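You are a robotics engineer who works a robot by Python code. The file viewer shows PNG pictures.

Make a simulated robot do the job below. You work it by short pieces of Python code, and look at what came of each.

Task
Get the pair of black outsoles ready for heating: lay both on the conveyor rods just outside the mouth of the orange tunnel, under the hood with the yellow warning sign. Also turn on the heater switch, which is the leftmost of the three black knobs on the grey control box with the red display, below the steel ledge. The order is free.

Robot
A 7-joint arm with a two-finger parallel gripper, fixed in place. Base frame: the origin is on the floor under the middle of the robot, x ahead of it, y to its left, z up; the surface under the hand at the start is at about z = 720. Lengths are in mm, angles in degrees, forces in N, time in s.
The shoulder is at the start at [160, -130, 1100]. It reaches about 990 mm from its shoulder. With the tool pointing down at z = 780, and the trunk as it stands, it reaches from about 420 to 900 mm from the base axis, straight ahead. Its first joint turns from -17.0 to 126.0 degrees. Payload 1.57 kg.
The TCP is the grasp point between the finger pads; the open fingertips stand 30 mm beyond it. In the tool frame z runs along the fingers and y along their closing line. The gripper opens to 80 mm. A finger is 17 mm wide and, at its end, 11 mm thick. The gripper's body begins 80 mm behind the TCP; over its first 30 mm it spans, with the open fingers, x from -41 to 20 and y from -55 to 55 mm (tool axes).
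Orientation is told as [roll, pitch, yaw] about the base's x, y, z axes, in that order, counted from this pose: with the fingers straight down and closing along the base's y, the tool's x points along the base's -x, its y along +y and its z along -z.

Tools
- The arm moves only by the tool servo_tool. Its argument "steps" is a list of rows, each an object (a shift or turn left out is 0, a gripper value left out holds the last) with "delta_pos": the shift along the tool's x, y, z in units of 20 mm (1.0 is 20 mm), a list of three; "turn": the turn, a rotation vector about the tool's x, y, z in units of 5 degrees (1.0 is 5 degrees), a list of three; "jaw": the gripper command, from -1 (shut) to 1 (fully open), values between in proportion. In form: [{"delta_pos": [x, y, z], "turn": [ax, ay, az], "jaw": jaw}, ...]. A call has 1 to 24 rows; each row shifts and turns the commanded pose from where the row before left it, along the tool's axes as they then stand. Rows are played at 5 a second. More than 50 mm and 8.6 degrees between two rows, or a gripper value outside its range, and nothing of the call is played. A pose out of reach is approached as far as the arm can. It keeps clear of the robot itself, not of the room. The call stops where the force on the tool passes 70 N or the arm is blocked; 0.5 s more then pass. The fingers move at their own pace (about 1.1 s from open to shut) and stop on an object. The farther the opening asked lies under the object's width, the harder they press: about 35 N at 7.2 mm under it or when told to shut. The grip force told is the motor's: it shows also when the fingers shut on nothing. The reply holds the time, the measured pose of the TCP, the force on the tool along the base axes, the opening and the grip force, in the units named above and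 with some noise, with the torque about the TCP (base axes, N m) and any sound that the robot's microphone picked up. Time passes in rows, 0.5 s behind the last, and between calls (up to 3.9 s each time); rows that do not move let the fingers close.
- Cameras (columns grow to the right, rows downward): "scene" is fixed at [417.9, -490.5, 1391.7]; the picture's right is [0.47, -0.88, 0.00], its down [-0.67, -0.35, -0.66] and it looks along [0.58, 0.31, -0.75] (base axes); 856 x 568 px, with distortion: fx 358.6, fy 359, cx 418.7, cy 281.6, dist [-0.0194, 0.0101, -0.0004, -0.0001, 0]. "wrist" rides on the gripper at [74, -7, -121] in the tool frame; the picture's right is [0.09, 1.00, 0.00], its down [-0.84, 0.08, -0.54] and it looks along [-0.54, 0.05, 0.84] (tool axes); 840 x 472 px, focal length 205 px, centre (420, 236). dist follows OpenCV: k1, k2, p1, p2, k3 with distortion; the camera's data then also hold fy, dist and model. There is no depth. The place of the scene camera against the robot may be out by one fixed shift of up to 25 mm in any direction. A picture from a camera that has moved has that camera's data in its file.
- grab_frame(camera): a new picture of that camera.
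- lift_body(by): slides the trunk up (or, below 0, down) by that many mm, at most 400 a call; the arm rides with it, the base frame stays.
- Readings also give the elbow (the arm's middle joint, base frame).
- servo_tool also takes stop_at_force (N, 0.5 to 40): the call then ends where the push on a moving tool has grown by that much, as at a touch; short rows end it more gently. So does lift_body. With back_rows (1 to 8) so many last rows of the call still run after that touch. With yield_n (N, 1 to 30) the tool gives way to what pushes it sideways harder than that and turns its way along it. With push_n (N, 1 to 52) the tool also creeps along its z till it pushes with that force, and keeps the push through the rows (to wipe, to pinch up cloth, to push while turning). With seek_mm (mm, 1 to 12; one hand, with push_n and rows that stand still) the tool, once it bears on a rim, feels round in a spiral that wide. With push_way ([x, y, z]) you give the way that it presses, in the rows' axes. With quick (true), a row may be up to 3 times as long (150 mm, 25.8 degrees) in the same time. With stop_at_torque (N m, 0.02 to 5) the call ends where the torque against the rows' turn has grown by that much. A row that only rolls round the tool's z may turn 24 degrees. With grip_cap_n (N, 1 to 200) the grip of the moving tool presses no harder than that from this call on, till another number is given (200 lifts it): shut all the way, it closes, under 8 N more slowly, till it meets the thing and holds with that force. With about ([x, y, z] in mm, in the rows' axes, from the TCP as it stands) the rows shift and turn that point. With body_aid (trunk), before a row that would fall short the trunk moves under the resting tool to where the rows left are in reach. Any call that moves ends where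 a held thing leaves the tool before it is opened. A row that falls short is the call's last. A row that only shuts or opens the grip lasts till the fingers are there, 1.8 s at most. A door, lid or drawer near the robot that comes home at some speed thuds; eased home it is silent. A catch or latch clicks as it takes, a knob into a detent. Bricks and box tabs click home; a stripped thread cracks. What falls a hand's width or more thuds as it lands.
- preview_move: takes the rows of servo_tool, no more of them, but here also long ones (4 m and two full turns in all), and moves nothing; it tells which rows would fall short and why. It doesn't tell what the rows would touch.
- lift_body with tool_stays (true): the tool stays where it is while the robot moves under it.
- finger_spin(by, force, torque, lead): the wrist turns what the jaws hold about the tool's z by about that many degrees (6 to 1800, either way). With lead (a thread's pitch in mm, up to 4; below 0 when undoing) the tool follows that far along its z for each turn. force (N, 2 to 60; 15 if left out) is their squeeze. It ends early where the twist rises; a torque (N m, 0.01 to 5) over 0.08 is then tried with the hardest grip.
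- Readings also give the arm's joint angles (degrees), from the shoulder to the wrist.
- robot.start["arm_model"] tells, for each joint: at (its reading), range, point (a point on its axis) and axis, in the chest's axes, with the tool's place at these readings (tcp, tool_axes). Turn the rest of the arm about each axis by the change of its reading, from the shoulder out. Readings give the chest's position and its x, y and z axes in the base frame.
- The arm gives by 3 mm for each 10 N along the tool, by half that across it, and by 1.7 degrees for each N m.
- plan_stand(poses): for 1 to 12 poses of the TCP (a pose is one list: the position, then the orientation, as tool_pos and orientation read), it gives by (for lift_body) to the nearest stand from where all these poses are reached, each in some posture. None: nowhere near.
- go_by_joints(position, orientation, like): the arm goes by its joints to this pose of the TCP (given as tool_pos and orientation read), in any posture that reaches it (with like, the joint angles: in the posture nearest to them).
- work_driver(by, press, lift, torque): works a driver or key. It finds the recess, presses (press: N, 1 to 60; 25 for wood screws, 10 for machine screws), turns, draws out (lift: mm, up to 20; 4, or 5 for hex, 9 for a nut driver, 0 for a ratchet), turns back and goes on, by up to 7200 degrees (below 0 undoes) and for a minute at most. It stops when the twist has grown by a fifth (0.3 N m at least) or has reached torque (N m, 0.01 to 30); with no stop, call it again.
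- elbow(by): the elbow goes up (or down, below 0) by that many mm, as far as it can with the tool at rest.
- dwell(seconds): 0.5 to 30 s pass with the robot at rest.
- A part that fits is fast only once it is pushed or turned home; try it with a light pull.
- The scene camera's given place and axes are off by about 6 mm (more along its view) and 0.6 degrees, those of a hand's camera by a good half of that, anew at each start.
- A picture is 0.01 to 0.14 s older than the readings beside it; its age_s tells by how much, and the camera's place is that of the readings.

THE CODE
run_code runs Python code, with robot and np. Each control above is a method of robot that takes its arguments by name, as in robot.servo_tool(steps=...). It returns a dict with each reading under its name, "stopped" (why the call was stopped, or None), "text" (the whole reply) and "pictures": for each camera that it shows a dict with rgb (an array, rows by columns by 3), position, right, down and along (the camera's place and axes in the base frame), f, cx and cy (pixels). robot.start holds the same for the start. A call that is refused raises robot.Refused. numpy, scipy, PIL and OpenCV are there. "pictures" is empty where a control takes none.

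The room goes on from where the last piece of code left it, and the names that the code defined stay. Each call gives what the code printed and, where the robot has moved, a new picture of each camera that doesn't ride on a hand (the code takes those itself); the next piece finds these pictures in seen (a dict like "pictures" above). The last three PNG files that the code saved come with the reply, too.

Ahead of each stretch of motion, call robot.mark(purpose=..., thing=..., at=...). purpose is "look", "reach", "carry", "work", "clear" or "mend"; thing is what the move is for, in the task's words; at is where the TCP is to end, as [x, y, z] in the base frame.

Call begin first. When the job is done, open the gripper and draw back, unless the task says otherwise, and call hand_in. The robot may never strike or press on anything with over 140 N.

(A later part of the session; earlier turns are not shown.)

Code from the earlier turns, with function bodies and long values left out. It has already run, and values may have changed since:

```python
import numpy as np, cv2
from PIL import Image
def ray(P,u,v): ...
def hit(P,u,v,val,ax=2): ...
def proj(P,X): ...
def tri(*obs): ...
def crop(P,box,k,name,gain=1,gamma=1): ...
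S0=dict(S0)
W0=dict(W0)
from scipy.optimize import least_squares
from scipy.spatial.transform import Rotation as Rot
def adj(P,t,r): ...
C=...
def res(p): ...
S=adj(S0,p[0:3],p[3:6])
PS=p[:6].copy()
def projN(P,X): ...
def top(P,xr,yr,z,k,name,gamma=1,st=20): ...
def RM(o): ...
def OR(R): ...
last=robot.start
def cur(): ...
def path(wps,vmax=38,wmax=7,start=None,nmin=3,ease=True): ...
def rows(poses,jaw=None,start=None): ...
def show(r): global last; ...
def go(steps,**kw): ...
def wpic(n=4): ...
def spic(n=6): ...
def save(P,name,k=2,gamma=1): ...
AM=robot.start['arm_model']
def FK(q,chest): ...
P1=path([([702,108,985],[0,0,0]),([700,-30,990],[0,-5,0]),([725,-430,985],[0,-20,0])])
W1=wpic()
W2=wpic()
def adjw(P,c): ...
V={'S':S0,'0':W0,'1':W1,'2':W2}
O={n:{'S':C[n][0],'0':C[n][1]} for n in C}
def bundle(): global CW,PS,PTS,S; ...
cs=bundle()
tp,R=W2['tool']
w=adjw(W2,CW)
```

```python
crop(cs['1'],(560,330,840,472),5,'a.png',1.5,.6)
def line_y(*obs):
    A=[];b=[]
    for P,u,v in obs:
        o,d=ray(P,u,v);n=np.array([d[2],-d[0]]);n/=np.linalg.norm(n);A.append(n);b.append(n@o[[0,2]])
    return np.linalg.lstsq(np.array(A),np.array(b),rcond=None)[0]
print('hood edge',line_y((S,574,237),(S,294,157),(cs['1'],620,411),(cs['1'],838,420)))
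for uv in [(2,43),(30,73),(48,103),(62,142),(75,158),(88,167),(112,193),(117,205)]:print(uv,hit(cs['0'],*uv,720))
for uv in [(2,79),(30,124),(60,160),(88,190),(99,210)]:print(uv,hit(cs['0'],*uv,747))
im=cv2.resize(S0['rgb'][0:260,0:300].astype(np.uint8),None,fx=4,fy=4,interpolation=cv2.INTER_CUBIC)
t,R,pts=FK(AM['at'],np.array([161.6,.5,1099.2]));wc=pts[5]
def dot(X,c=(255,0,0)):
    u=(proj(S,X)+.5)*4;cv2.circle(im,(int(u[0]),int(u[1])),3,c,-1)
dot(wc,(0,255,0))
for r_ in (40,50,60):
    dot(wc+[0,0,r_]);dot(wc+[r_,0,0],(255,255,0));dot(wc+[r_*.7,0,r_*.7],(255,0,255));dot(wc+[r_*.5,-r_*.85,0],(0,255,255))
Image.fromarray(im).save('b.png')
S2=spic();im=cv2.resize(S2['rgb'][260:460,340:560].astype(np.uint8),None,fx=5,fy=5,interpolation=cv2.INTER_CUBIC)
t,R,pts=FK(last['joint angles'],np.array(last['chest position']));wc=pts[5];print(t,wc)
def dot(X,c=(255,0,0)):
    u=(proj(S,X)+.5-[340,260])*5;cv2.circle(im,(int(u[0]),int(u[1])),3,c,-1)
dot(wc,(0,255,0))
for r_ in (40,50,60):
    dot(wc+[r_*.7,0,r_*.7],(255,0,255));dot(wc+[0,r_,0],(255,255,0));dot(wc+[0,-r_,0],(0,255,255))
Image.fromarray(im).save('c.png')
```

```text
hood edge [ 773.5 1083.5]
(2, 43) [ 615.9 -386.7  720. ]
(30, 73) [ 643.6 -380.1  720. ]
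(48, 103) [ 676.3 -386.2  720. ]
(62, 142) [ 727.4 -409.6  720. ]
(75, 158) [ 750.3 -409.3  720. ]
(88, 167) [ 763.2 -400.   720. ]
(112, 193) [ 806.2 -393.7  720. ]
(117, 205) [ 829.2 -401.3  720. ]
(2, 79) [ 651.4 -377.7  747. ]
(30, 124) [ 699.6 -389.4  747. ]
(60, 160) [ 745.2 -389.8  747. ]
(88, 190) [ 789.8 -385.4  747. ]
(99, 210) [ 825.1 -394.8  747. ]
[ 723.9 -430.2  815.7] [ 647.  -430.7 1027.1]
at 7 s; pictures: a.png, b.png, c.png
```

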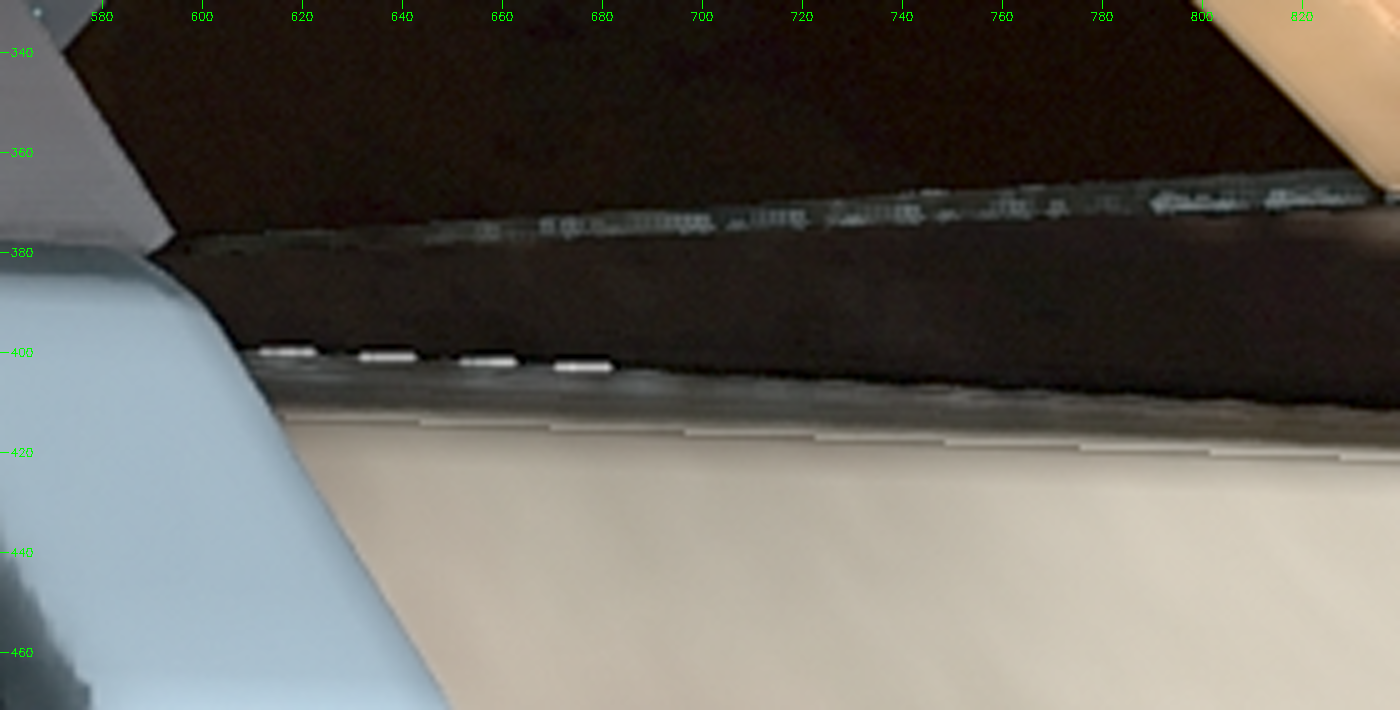

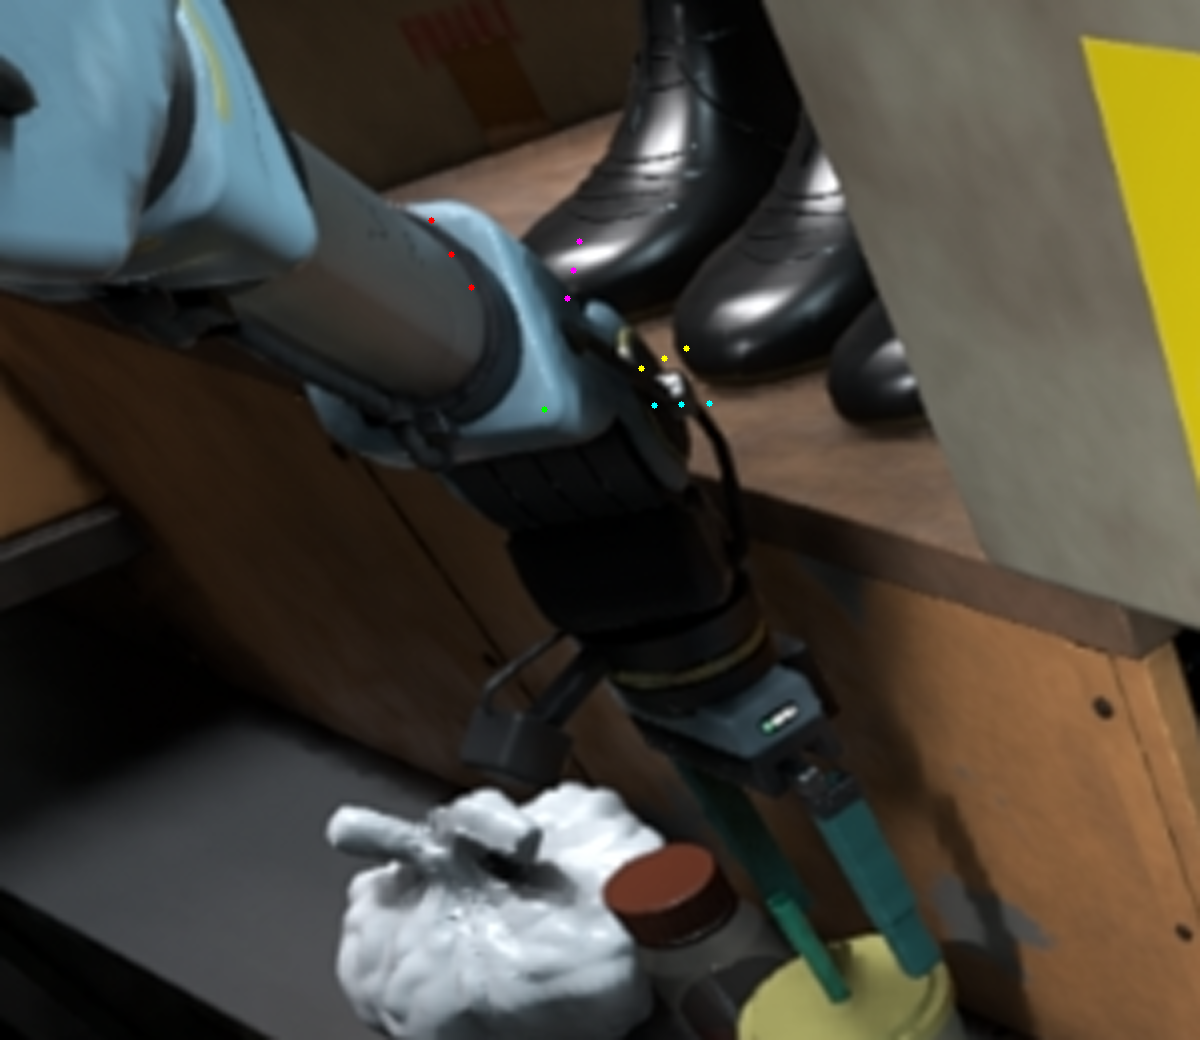

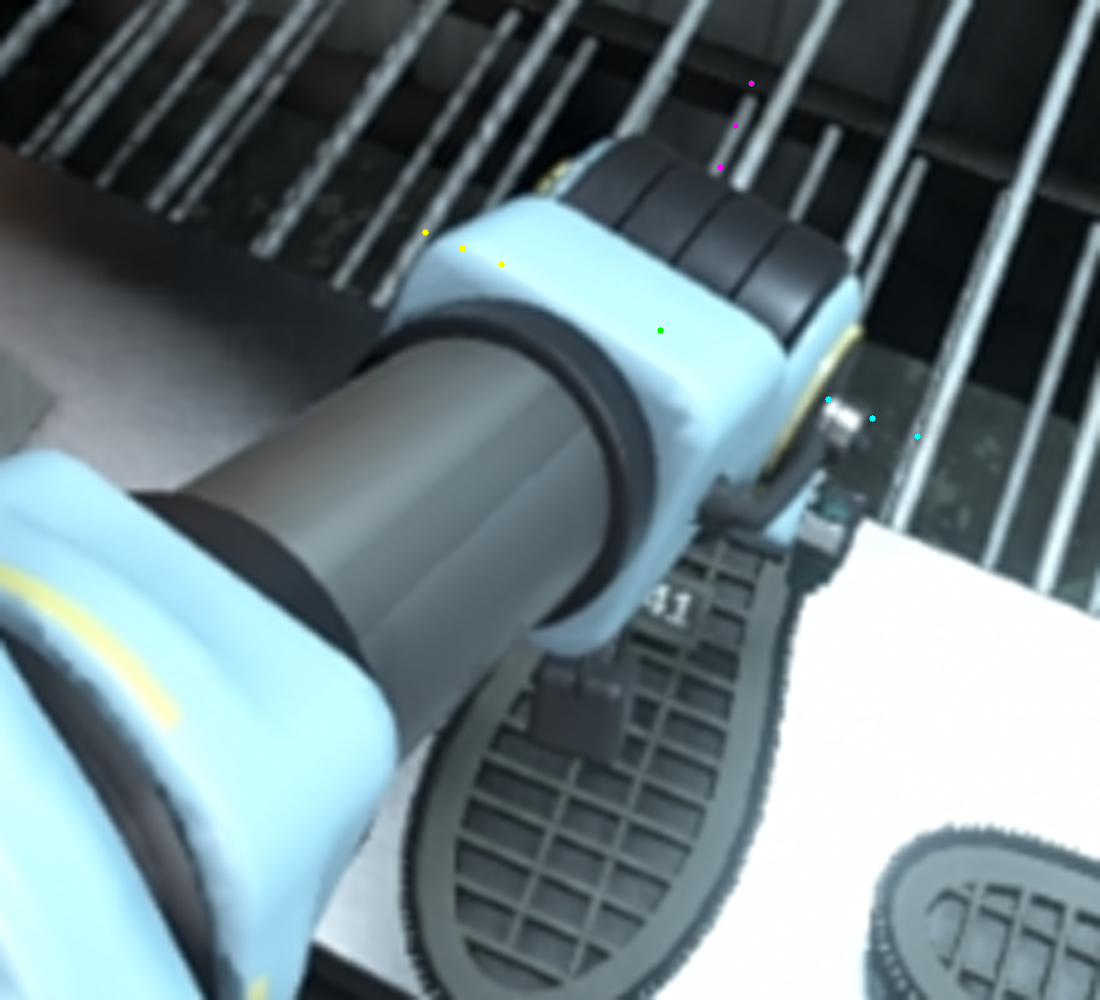

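```python
def IK(p,R,q0,chest):
    q=np.array(q0,float)
    def err(q):
        t,Q,_=FK(q,chest);return np.r_[p-t,Rot.from_matrix(R@Q.T).as_rotvec()*300]
    for it in range(25):
        e=err(q)
        if np.abs(e).max()<.05:break
        J=np.array([(e-err(q+d*.01))/.01 for d in np.eye(7)]).T
        q+=np.clip(J.T@np.linalg.solve(J@J.T+.05*np.eye(6),e),-6,6)
    return q,np.abs(err(q)).max()
def boxd(X,lo,hi): return np.linalg.norm(np.maximum(np.maximum(np.array(lo)-X,X-np.array(hi)),0))
BOX={'hood':([773,-502,1083],[1300,40,2000]),'post':([783,-38,700],[808,900,1080]),'slab':([780,-42,1040],[1300,900,1075]),'ledge':([565,-2000,690],[806,2000,720])}
def clear(q,chest):
    t,R,pts=FK(q,chest);w=pts[5];a=(pts[4]-w)/np.linalg.norm(pts[4]-w)
    sp=[(w,45),(w+a*35,52),(w+a*70,35),(w+a*110,35),(w+a*160,55),(w+a*230,60),(pts[3],70),(w+R[:,2]*60,48),(t+R@[0,0,-100],58),(t+R@[80,-7,-125],26)]
    return {k:round(min(boxd(c,*b)-r for c,r in sp)) for k,b in BOX.items()},pts
def sim(poses,q0=None,chest=None,every=1):
    q=last['joint angles'] if q0 is None else q0;chest=np.array(last['chest position']) if chest is None else chest
    for i,(p,R) in enumerate(poses):
        q,e=IK(p,R,q,chest);c,pts=clear(q,chest)
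        if i%every==0 or i==len(poses)-1:print(p.round(),OR(R).round(),'q',q.round(),'e%.1f'%e,'elb',pts[3].round(),c)
    return q
PA=path([([780,-429,792],[0,-9,2]),([819,-428,783],[0,4,4])],vmax=25,wmax=5)
q=sim(PA)
q=sim([(np.array([817,-428,752.]),RM([0,4,4])),(np.array([815,-426,775.]),RM([0,4,4]))],q)
PB=path([([780,-320,778],[0,4,35]),([790,-210,775],[0,4,95]),([860,-115,768],[0,4,145]),([860,-115,742],[0,4,145])],start=(np.array([815,-426,775.]),RM([0,4,4])))
sim(PB,q,every=2)
print(robot.preview_move(steps=rows(PA))['text'])
```

```text
[ 734. -430.  811.] [  0. -18.   0.] q [ 57.  45.  40.  90. -30.  39.  -9.] e0.0 elb [ 351. -373. 1191.] {'hood': 78, 'post': 342, 'slab': 359, 'ledge': 129}
[ 753. -429.  802.] [  0. -15.   1.] q [ 53.  49.  39.  83. -30.  45.  -9.] e0.0 elb [ 376. -372. 1172.] {'hood': 54, 'post': 338, 'slab': 350, 'ledge': 121}
[ 773. -429.  794.] [  0. -11.   2.] q [ 48.  53.  37.  75. -31.  52. -10.] e0.0 elb [ 403. -368. 1149.] {'hood': 34, 'post': 335, 'slab': 341, 'ledge': 115}
[ 789. -429.  789.] [-0. -6.  2.] q [ 44.  57.  36.  66. -31.  60. -11.] e0.0 elb [ 430. -360. 1124.] {'hood': 17, 'post': 333, 'slab': 334, 'ledge': 111}
[ 804. -428.  785.] [-0. -2.  3.] q [ 40.  61.  35.  56. -31.  69. -13.] e0.0 elb [ 457. -349. 1096.] {'hood': 10, 'post': 333, 'slab': 329, 'ledge': 107}
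[ 814. -428.  783.] [-0.  2.  4.] q [ 36.  65.  33.  46. -32.  77. -15.] e0.0 elb [ 480. -336. 1068.] {'hood': 14, 'post': 320, 'slab': 316, 'ledge': 106}
[ 819. -428.  783.] [-0.  4.  4.] q [ 34.  68.  33.  40. -32.  82. -17.] e0.0 elb [ 492. -328. 1051.] {'hood': 16, 'post': 313, 'slab': 308, 'ledge': 106}
[ 817. -428.  752.] [0. 4. 4.] q [ 34.  69.  32.  43. -33.  78. -16.] e0.0 elb [ 492. -333. 1042.] {'hood': 45, 'post': 315, 'slab': 311, 'ledge': 75}
[ 815. -426.  775.] [0. 4. 4.] q [ 35.  67.  33.  43. -32.  80. -16.] e0.0 elb [ 488. -331. 1055.] {'hood': 23, 'post': 314, 'slab': 310, 'ledge': 98}
[ 810. -414.  775.] [0. 4. 7.] q [ 35.  65.  33.  48. -32.  77. -17.] e0.0 elb [ 482. -331. 1069.] {'hood': 21, 'post': 309, 'slab': 304, 'ledge': 98}
[ 791. -367.  777.] [ 0.  4. 20.] q [ 36.  59.  36.  63. -34.  71. -21.] e0.0 elb [ 465. -327. 1109.] {'hood': 16, 'post': 269, 'slab': 268, 'ledge': 99}
[ 780. -325.  778.] [-0.  4. 33.] q [ 36.  56.  38.  71. -37.  68. -28.] e0.0 elb [ 457. -319. 1129.] {'hood': 14, 'post': 225, 'slab': 226, 'ledge': 100}
[ 780. -294.  778.] [-0.  4. 47.] q [ 36.  55.  41.  74. -40.  67. -36.] e0.0 elb [ 458. -312. 1134.] {'hood': 14, 'post': 193, 'slab': 195, 'ledge': 100}
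[ 782. -269.  777.] [ 0.  4. 60.] q [ 35.  55.  43.  76. -42.  66. -45.] e0.0 elb [ 460. -308. 1135.] {'hood': 15, 'post': 167, 'slab': 171, 'ledge': 99}
[ 784. -247.  777.] [ 0.  4. 74.] q [ 34.  56.  46.  78. -45.  66. -55.] e0.0 elb [ 463. -304. 1134.] {'hood': 16, 'post': 144, 'slab': 148, 'ledge': 98}
[ 788. -224.  776.] [ 0.  4. 87.] q [ 34.  56.  48.  79. -48.  66. -65.] e0.0 elb [ 467. -301. 1131.] {'hood': 17, 'post': 121, 'slab': 126, 'ledge': 97}
[ 794. -199.  775.] [  0.   4. 101.] q [ 32.  57.  50.  79. -50.  66. -75.] e0.0 elb [ 473. -295. 1126.] {'hood': 18, 'post': 96, 'slab': 102, 'ledge': 96}
[ 815. -166.  774.] [  0.   4. 114.] q [ 29.  60.  52.  75. -52.  68. -86.] e0.0 elb [ 491. -278. 1109.] {'hood': 19, 'post': 63, 'slab': 72, 'ledge': 96}
[ 842. -134.  772.] [  0.   4. 128.] q [ 25.  64.  54.  68. -54.  71. -98.] e0.0 elb [ 511. -257. 1086.] {'hood': 23, 'post': 37, 'slab': 46, 'ledge': 97}
[ 859. -116.  769.] [  0.   4. 141.] q [  22.   67.   56.   63.  -56.   73. -112.] e0.0 elb [ 523. -244. 1068.] {'hood': 22, 'post': 29, 'slab': 34, 'ledge': 98}
[ 860. -115.  742.] [  0.   4. 145.] q [  22.   69.   56.   63.  -58.   71. -115.] e0.0 elb [ 528. -246. 1054.] {'hood': 35, 'post': 28, 'slab': 50, 'ledge': 73}
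every row is in reach
at 7 s; pictures: scene
```

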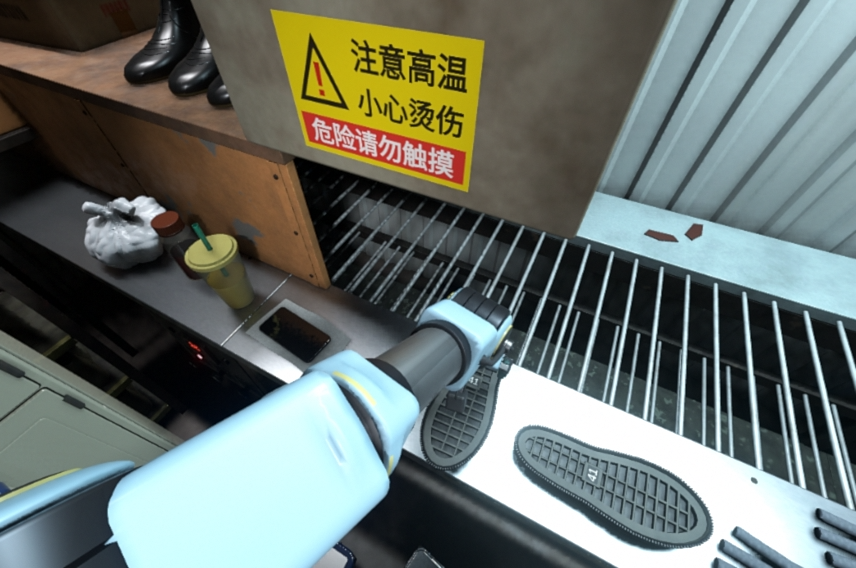

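```python
PA=path([([780,-429,786],[0,-11,2]),([819,-428,782],[0,4,4])],vmax=25,wmax=5)
robot.mark(purpose='reach',thing='first black outsole',at=[817,-428,752])
r=go(rows(PA,1))
print(clear(last['joint angles'],np.array(last['chest position']))[0])
W3=wpic();save(W3,'a.png')
w=adjw(W3,CW);top(w,(740,870),(-500,-360),747,8,'b.png',.7,10)
```

```text
clock: 9.3
tool_pos: [819.4, -427.8, 781.6]
orientation: [0.0, 3.9, 4.1]
force: [0.4, -0.1, -0.7]
torque: [0.0, -0.06, 0.0]
finger_gap: 80.1
grasp_force: 0.0
joint angles: [34.1, 67.7, 32.6, 40.7, -31.8, 80.9, -16.8]
elbow: [490.0, -330.8, 1053.9]
joints allow a turn about the tool's z of: [200.0, -160.0]
trunk travel left (down, up): [-505.0, 285.0]
chest position: [161.0, -0.1, 928.4]
chest axes: [[1.0, -0.0001, -0.0007], [0.0001, 1.0, 0.0002], [0.0007, -0.0002, 1.0]]
{'hood': 18, 'post': 315, 'slab': 310, 'ledge': 104}
at 9 s; pictures: scene, a.png, b.png
```

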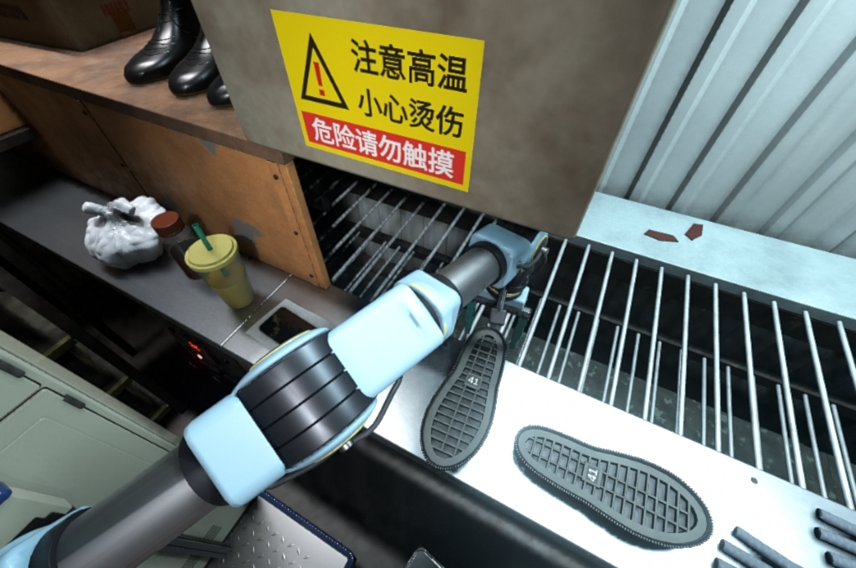

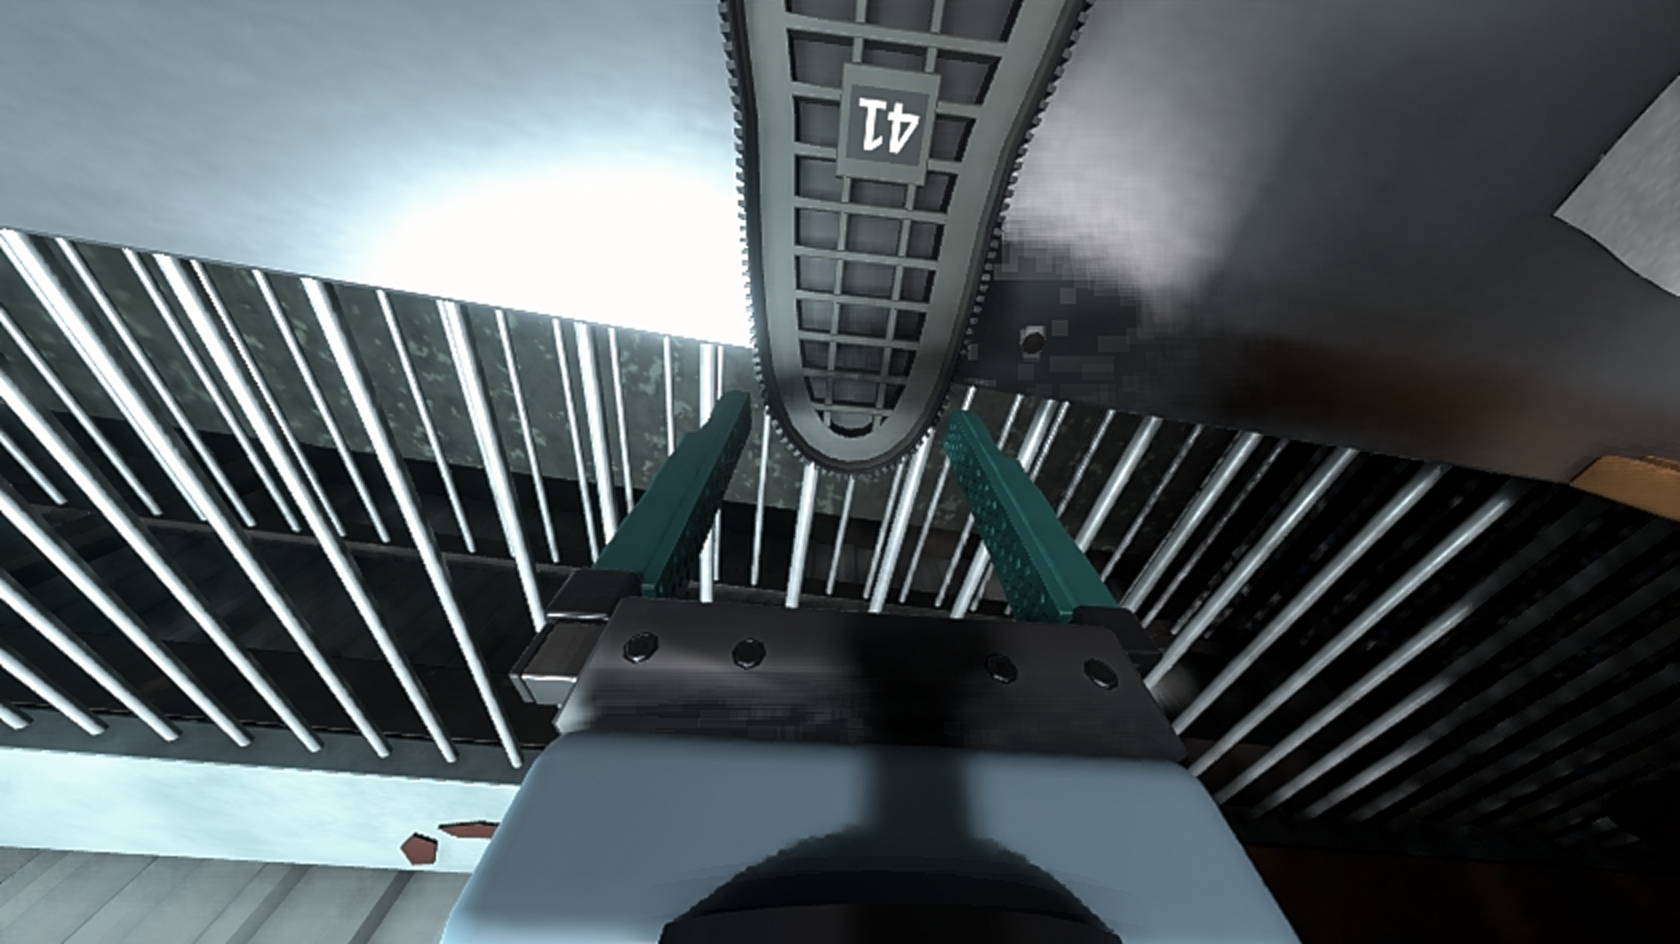

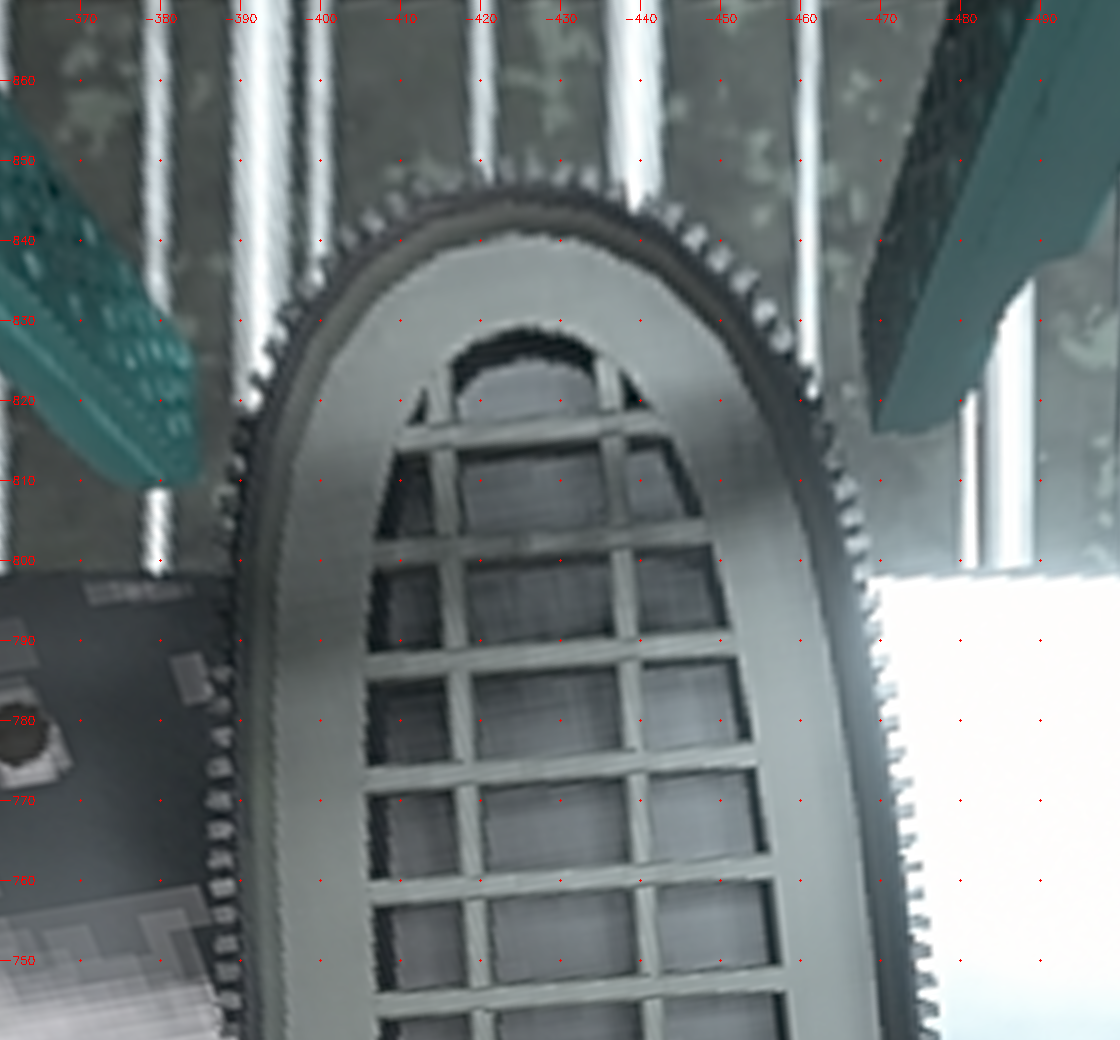

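```python
G=path([([818,-427.7,768],[0,4,4]),([815.5,-427.9,752],[0,4,4])],vmax=8,wmax=5)
r=go(rows(G,1),stop_at_force=6)
if not r['stopped']:
    r=go([{'jaw':-1},{}])
W4=wpic();save(W4,'a.png')
```

```text
clock: 11.0
tool_pos: [815.4, -428.4, 752.5]
orientation: [0.0, 3.9, 4.1]
force: [0.1, -0.5, 0.3]
torque: [0.0, 0.01, -0.01]
finger_gap: 80.1
grasp_force: 0.1
joint angles: [34.7, 68.5, 31.9, 44.0, -32.0, 77.0, -16.0]
elbow: [488.0, -332.5, 1049.8]
joints allow a turn about the tool's z of: [200.0, -160.0]
trunk travel left (down, up): [-505.0, 285.0]
chest position: [161.0, -0.1, 928.4]
chest axes: [[1.0, 0.0, -0.0007], [0.0, 1.0, 0.0003], [0.0007, -0.0003, 1.0]]
clock: 11.8
tool_pos: [815.2, -428.2, 752.5]
orientation: [0.0, 3.8, 3.9]
force: [-0.2, -0.6, 0.4]
mean force: [-0.05, 0.12, 0.29]
torque: [0.07, -0.04, -0.01]
finger_gap: 73.3
grasp_force: 34.9
joint angles: [34.7, 68.5, 31.9, 44.0, -31.9, 77.1, -15.8]
elbow: [488.0, -332.5, 1049.8]
joints allow a turn about the tool's z of: [200.0, -160.0]
trunk travel left (down, up): [-505.0, 285.0]
chest position: [161.0, -0.1, 928.4]
chest axes: [[1.0, 0.0, -0.0007], [0.0, 1.0, 0.0003], [0.0007, -0.0003, 1.0]]
at 12 s; pictures: scene, a.png
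```

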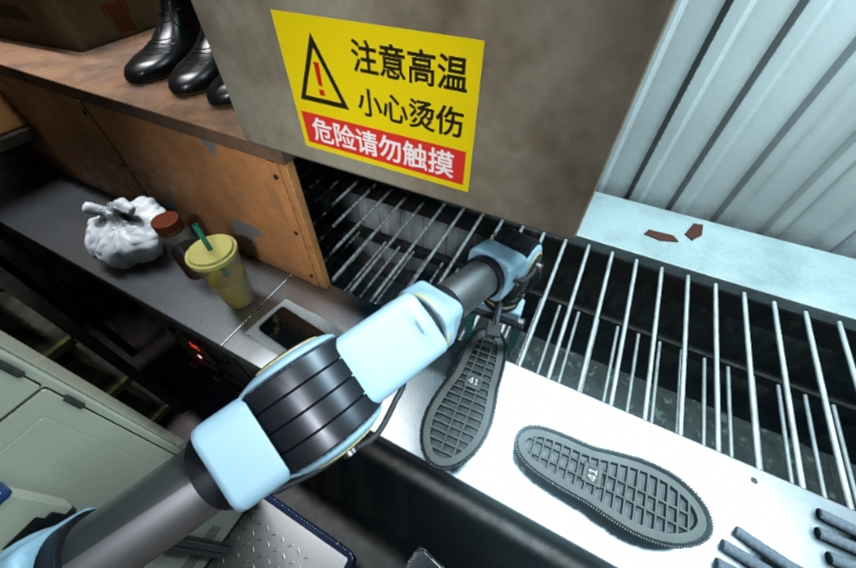

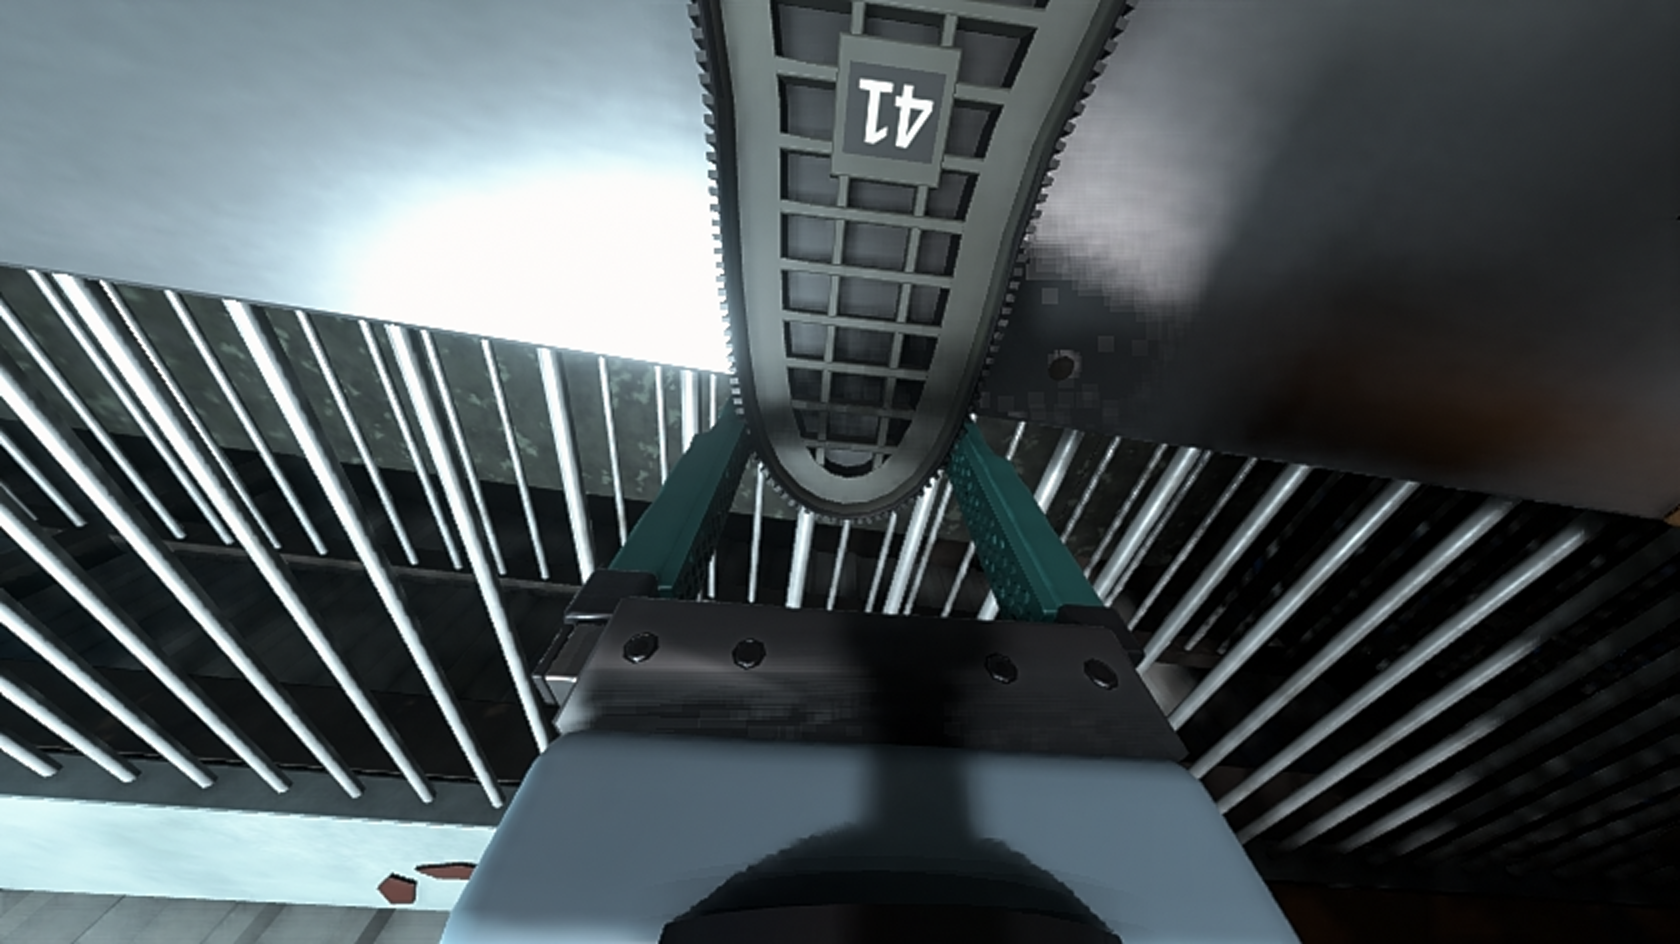

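```python
robot.mark(purpose='carry',thing='first black outsole',at=[860,-120,743])
L=path([([815,-427,775],[0,5,4])],vmax=8,wmax=5)
r=go(rows(L)+[{},{}])
W5=wpic();save(W5,'a.png')
Image.fromarray(np.hstack([W4['rgb'][0:300,300:600],W5['rgb'][0:300,300:600]]).astype(np.uint8)).resize((1500,750),Image.BICUBIC).save('b.png')
```

```text
clock: 13.3
tool_pos: [815.5, -428.6, 773.9]
orientation: [-0.1, 4.9, 3.7]
force: [-0.1, -0.1, -1.3]
mean force: [-0.03, -0.28, -2.09]
torque: [-0.03, -0.18, 0.05]
finger_gap: 73.3
grasp_force: 34.5
joint angles: [33.7, 67.9, 31.6, 41.2, -31.5, 80.9, -16.6]
elbow: [492.0, -328.5, 1050.9]
joints allow a turn about the tool's z of: [200.0, -160.0]
trunk travel left (down, up): [-505.0, 285.0]
chest position: [161.1, -0.1, 928.4]
chest axes: [[1.0, 0.0, -0.0008], [0.0, 1.0, 0.0003], [0.0008, -0.0003, 1.0]]
at 13 s; pictures: scene, a.png, b.png
```

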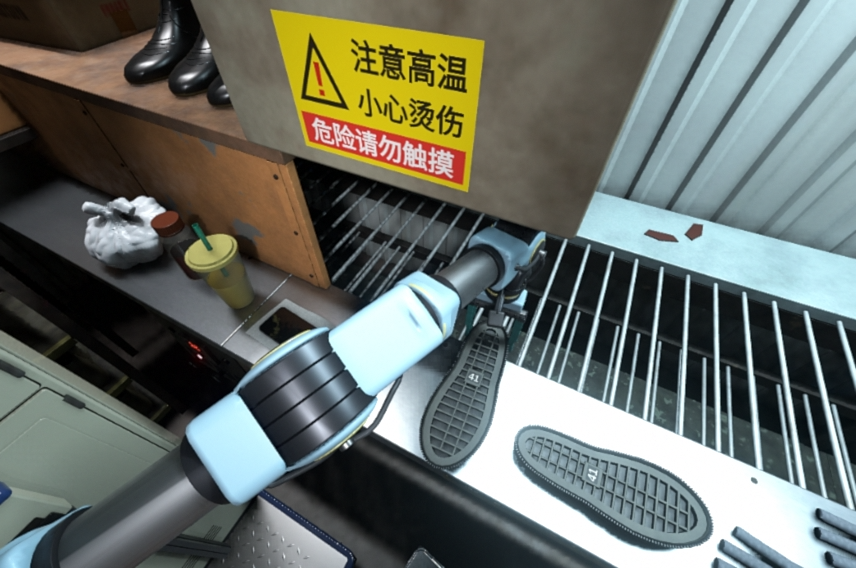

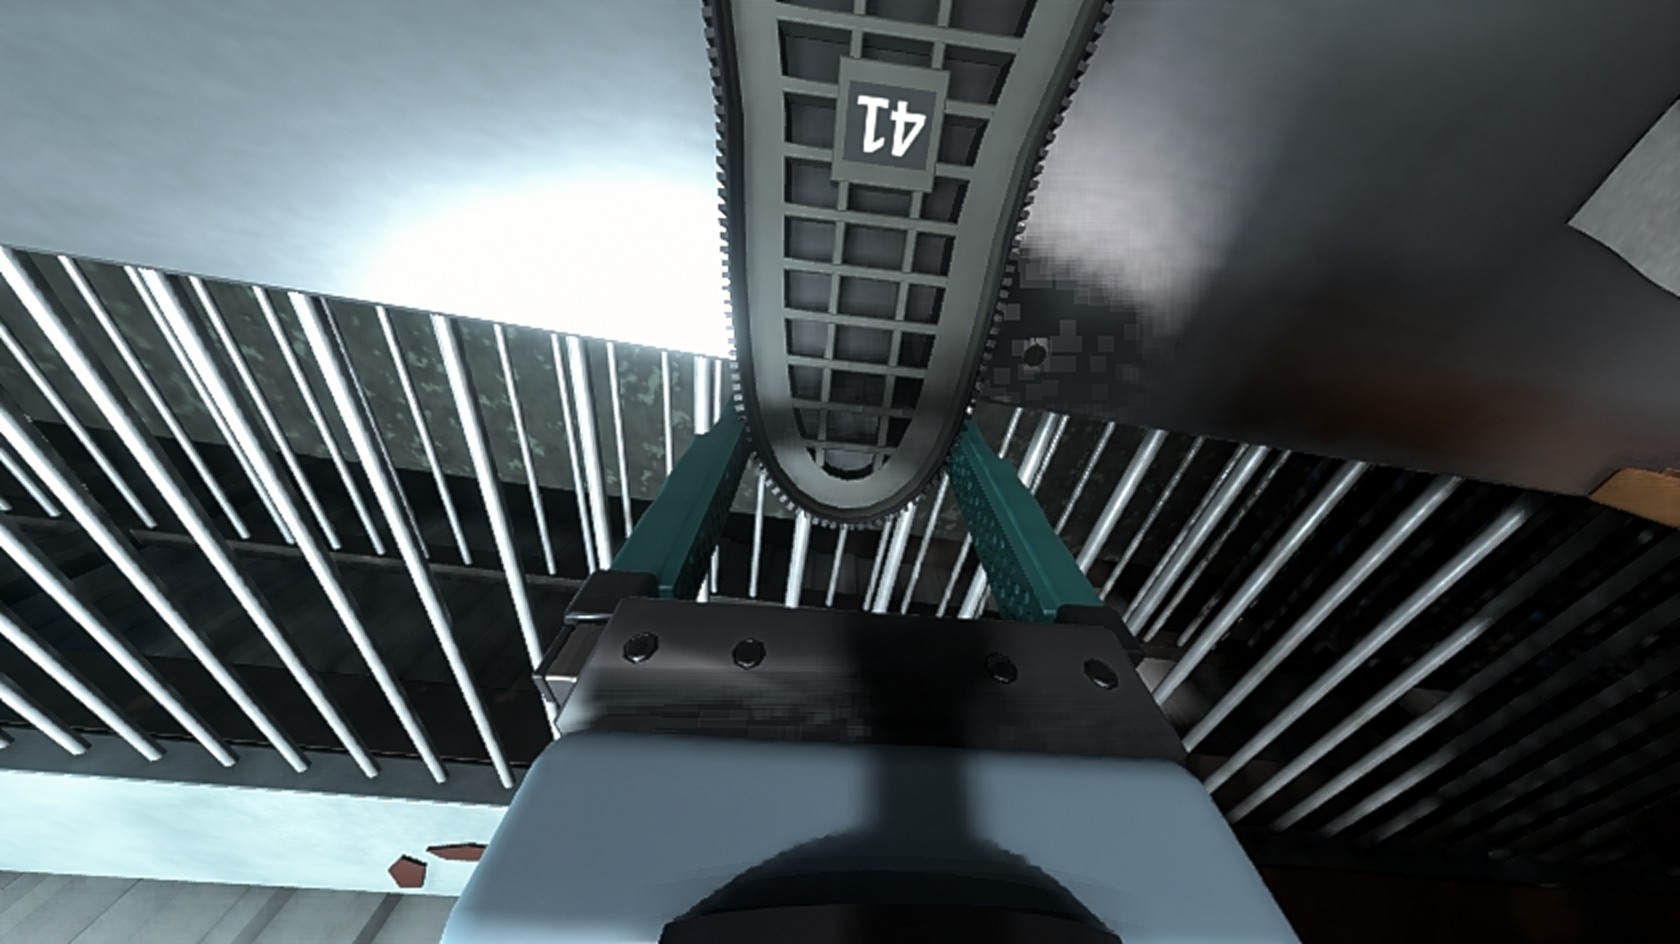

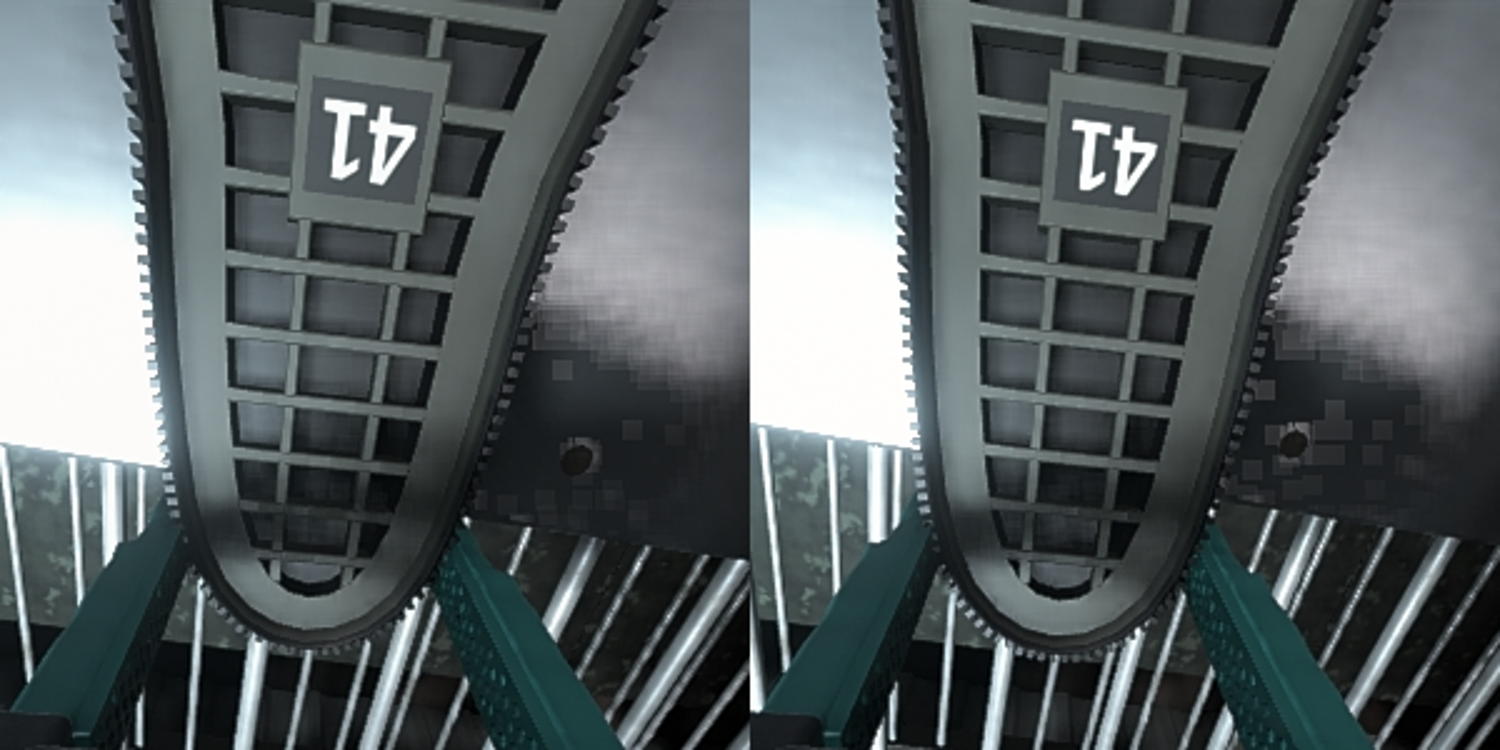

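```python
from scipy.signal import find_peaks
def rodpos(P,x,z,yr):
    ys=np.arange(yr[0],yr[1],.5);xs=np.linspace(x-15,x+15,11);Y,X=np.meshgrid(ys,xs)
    u,v=projN(P,np.stack([X,Y,np.full_like(X,z)],-1))
    g=cv2.remap(np.float32(P['rgb'].mean(2)),np.float32(u),np.float32(v),cv2.INTER_LINEAR).mean(0)
    m=g>(g.min()+.35*(g.max()-g.min()));d=np.diff(m.astype(int));a=ys[1:][d>0];b=ys[1:][d<0]
    b=b[b>a[0]];return [(float((i+j)/2),float(j-i)) for i,j in zip(a,b)]
for z in (700,705):
    print(z)
    for n,P in (('S',S),('0',cs['0']),('1',cs['1']),('3',adjw(W3,CW))):print(n,rodpos(P,1080,z,(-830,-530)))
def TR(psi,phi): return RM([0,phi,psi])
WP=[([812,-350,767],TR(25,7.5)),([815,-262,761],TR(50,9.5)),([835,-190,757],TR(75,10)),([855,-150,752],TR(96,9.5)),([862,-132,747],TR(122,10.5)),([862,-125,746],TR(150,11))]
PB=path(WP,vmax=28,wmax=7.4);print(len(PB))
sim(PB,every=2)
print(robot.preview_move(steps=rows(PB))['text'])
```

```text
700
S [(-798.0, 10.0), (-738.0, 10.0), (-678.0, 10.0), (-618.0, 10.0), (-558.0, 10.0)]
0 [(-806.25, 15.5), (-745.75, 14.5), (-685.25, 13.5), (-624.75, 12.5), (-564.5, 11.0)]
1 [(-801.25, 11.5), (-741.0, 11.0), (-680.5, 11.0)]
3 [(-801.75, 11.5), (-741.25, 10.5), (-680.5, 10.0)]
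705
S [(-795.5, 10.0), (-736.0, 10.0), (-676.5, 10.0), (-617.0, 10.0), (-557.5, 10.0)]
0 [(-793.0, 15.0), (-733.5, 14.0), (-673.75, 13.5), (-614.25, 12.5), (-554.75, 11.5)]
1 [(-796.25, 11.5), (-737.0, 11.0), (-677.25, 10.5)]
3 [(-793.25, 11.5), (-734.25, 10.5), (-675.0, 10.0)]
22
[ 815. -417.  773.] [-0.  5.  7.] q [ 33.  67.  32.  44. -32.  80. -18.] e0.0 elb [ 492. -325. 1056.] {'hood': 25, 'post': 304, 'slab': 300, 'ledge': 95}
[ 812. -368.  768.] [-0.  7. 20.] q [ 32.  64.  33.  52. -34.  77. -24.] e0.0 elb [ 491. -311. 1076.] {'hood': 28, 'post': 266, 'slab': 264, 'ledge': 91}
[ 812. -317.  765.] [-0.  8. 34.] q [ 29.  62.  35.  59. -38.  75. -30.] e0.0 elb [ 495. -292. 1090.] {'hood': 31, 'post': 210, 'slab': 209, 'ledge': 87}
[ 815. -267.  761.] [-0.  9. 48.] q [ 26.  61.  37.  63. -41.  74. -37.] e0.0 elb [ 500. -272. 1098.] {'hood': 30, 'post': 155, 'slab': 156, 'ledge': 83}
[ 823. -223.  759.] [-0. 10. 63.] q [ 23.  61.  38.  65. -44.  73. -45.] e0.0 elb [ 507. -253. 1098.] {'hood': 27, 'post': 107, 'slab': 110, 'ledge': 82}
[ 837. -186.  757.] [ 0. 10. 77.] q [ 20.  62.  40.  64. -47.  72. -55.] e0.0 elb [ 516. -235. 1092.] {'hood': 23, 'post': 69, 'slab': 74, 'ledge': 81}
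[ 852. -157.  753.] [ 0. 10. 91.] q [ 18.  64.  42.  62. -50.  72. -66.] e0.0 elb [ 524. -222. 1082.] {'hood': 22, 'post': 42, 'slab': 51, 'ledge': 81}
[ 859. -142.  750.] [ -0.  10. 105.] q [ 18.  64.  44.  63. -53.  70. -77.] e0.0 elb [ 525. -220. 1079.] {'hood': 24, 'post': 28, 'slab': 42, 'ledge': 79}
[ 862. -133.  747.] [ -0.  10. 119.] q [ 19.  64.  46.  65. -56.  67. -89.] e0.0 elb [ 524. -224. 1079.] {'hood': 28, 'post': 22, 'slab': 39, 'ledge': 76}
[ 862. -128.  746.] [ -0.  11. 134.] q [  20.   64.   49.   68.  -58.   65. -101.] e0.0 elb [ 521. -234. 1081.] {'hood': 33, 'post': 20, 'slab': 40, 'ledge': 74}
[ 862. -125.  746.] [ -0.  11. 147.] q [  22.   64.   51.   70.  -60.   63. -112.] e0.0 elb [ 517. -245. 1081.] {'hood': 37, 'post': 21, 'slab': 44, 'ledge': 73}
[ 862. -125.  746.] [  0.  11. 150.] q [  23.   64.   52.   71.  -61.   62. -115.] e0.0 elb [ 516. -248. 1081.] {'hood': 39, 'post': 23, 'slab': 46, 'ledge': 72}
every row is in reach
at 13 s; pictures: scene
```

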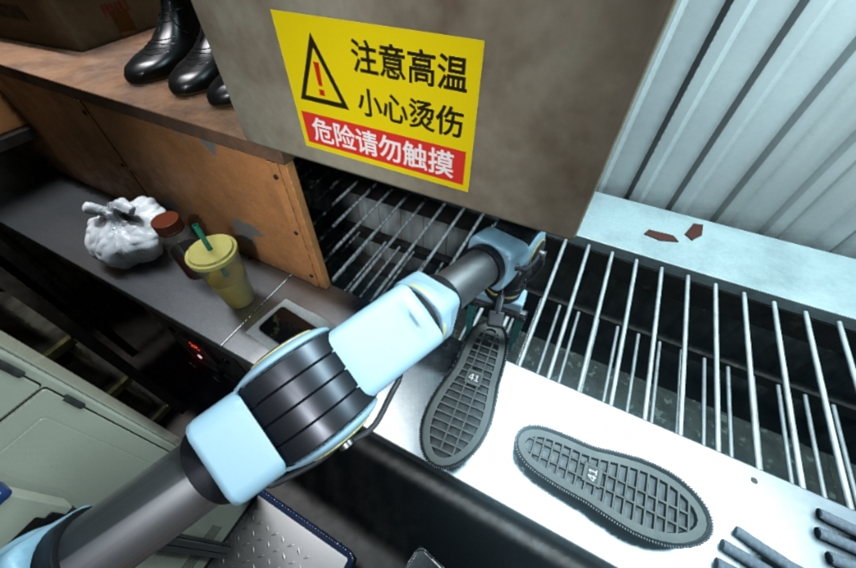

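```python
PB=path(WP[:3],vmax=24,wmax=6.5)
r=go(rows(PB))
print(clear(last['joint angles'],np.array(last['chest position']))[0])
W6=wpic();save(W6,'a.png')
```

```text
clock: 17.0
tool_pos: [833.3, -190.3, 757.4]
orientation: [0.0, 9.9, 75.1]
force: [-1.2, 1.5, -1.6]
torque: [-0.03, -0.02, -0.06]
finger_gap: 73.3
grasp_force: 34.5
joint angles: [21.2, 61.9, 40.9, 64.5, -47.7, 72.3, -53.1]
elbow: [514.0, -239.0, 1094.2]
joints allow a turn about the tool's z of: [260.0, -120.0]
trunk travel left (down, up): [-505.0, 285.0]
chest position: [161.1, 0.3, 928.7]
chest axes: [[1.0, 0.0001, -0.0007], [-0.0001, 1.0, 0.0], [0.0007, 0.0, 1.0]]
{'hood': 25, 'post': 73, 'slab': 78, 'ledge': 81}
at 17 s; pictures: scene, a.png
```

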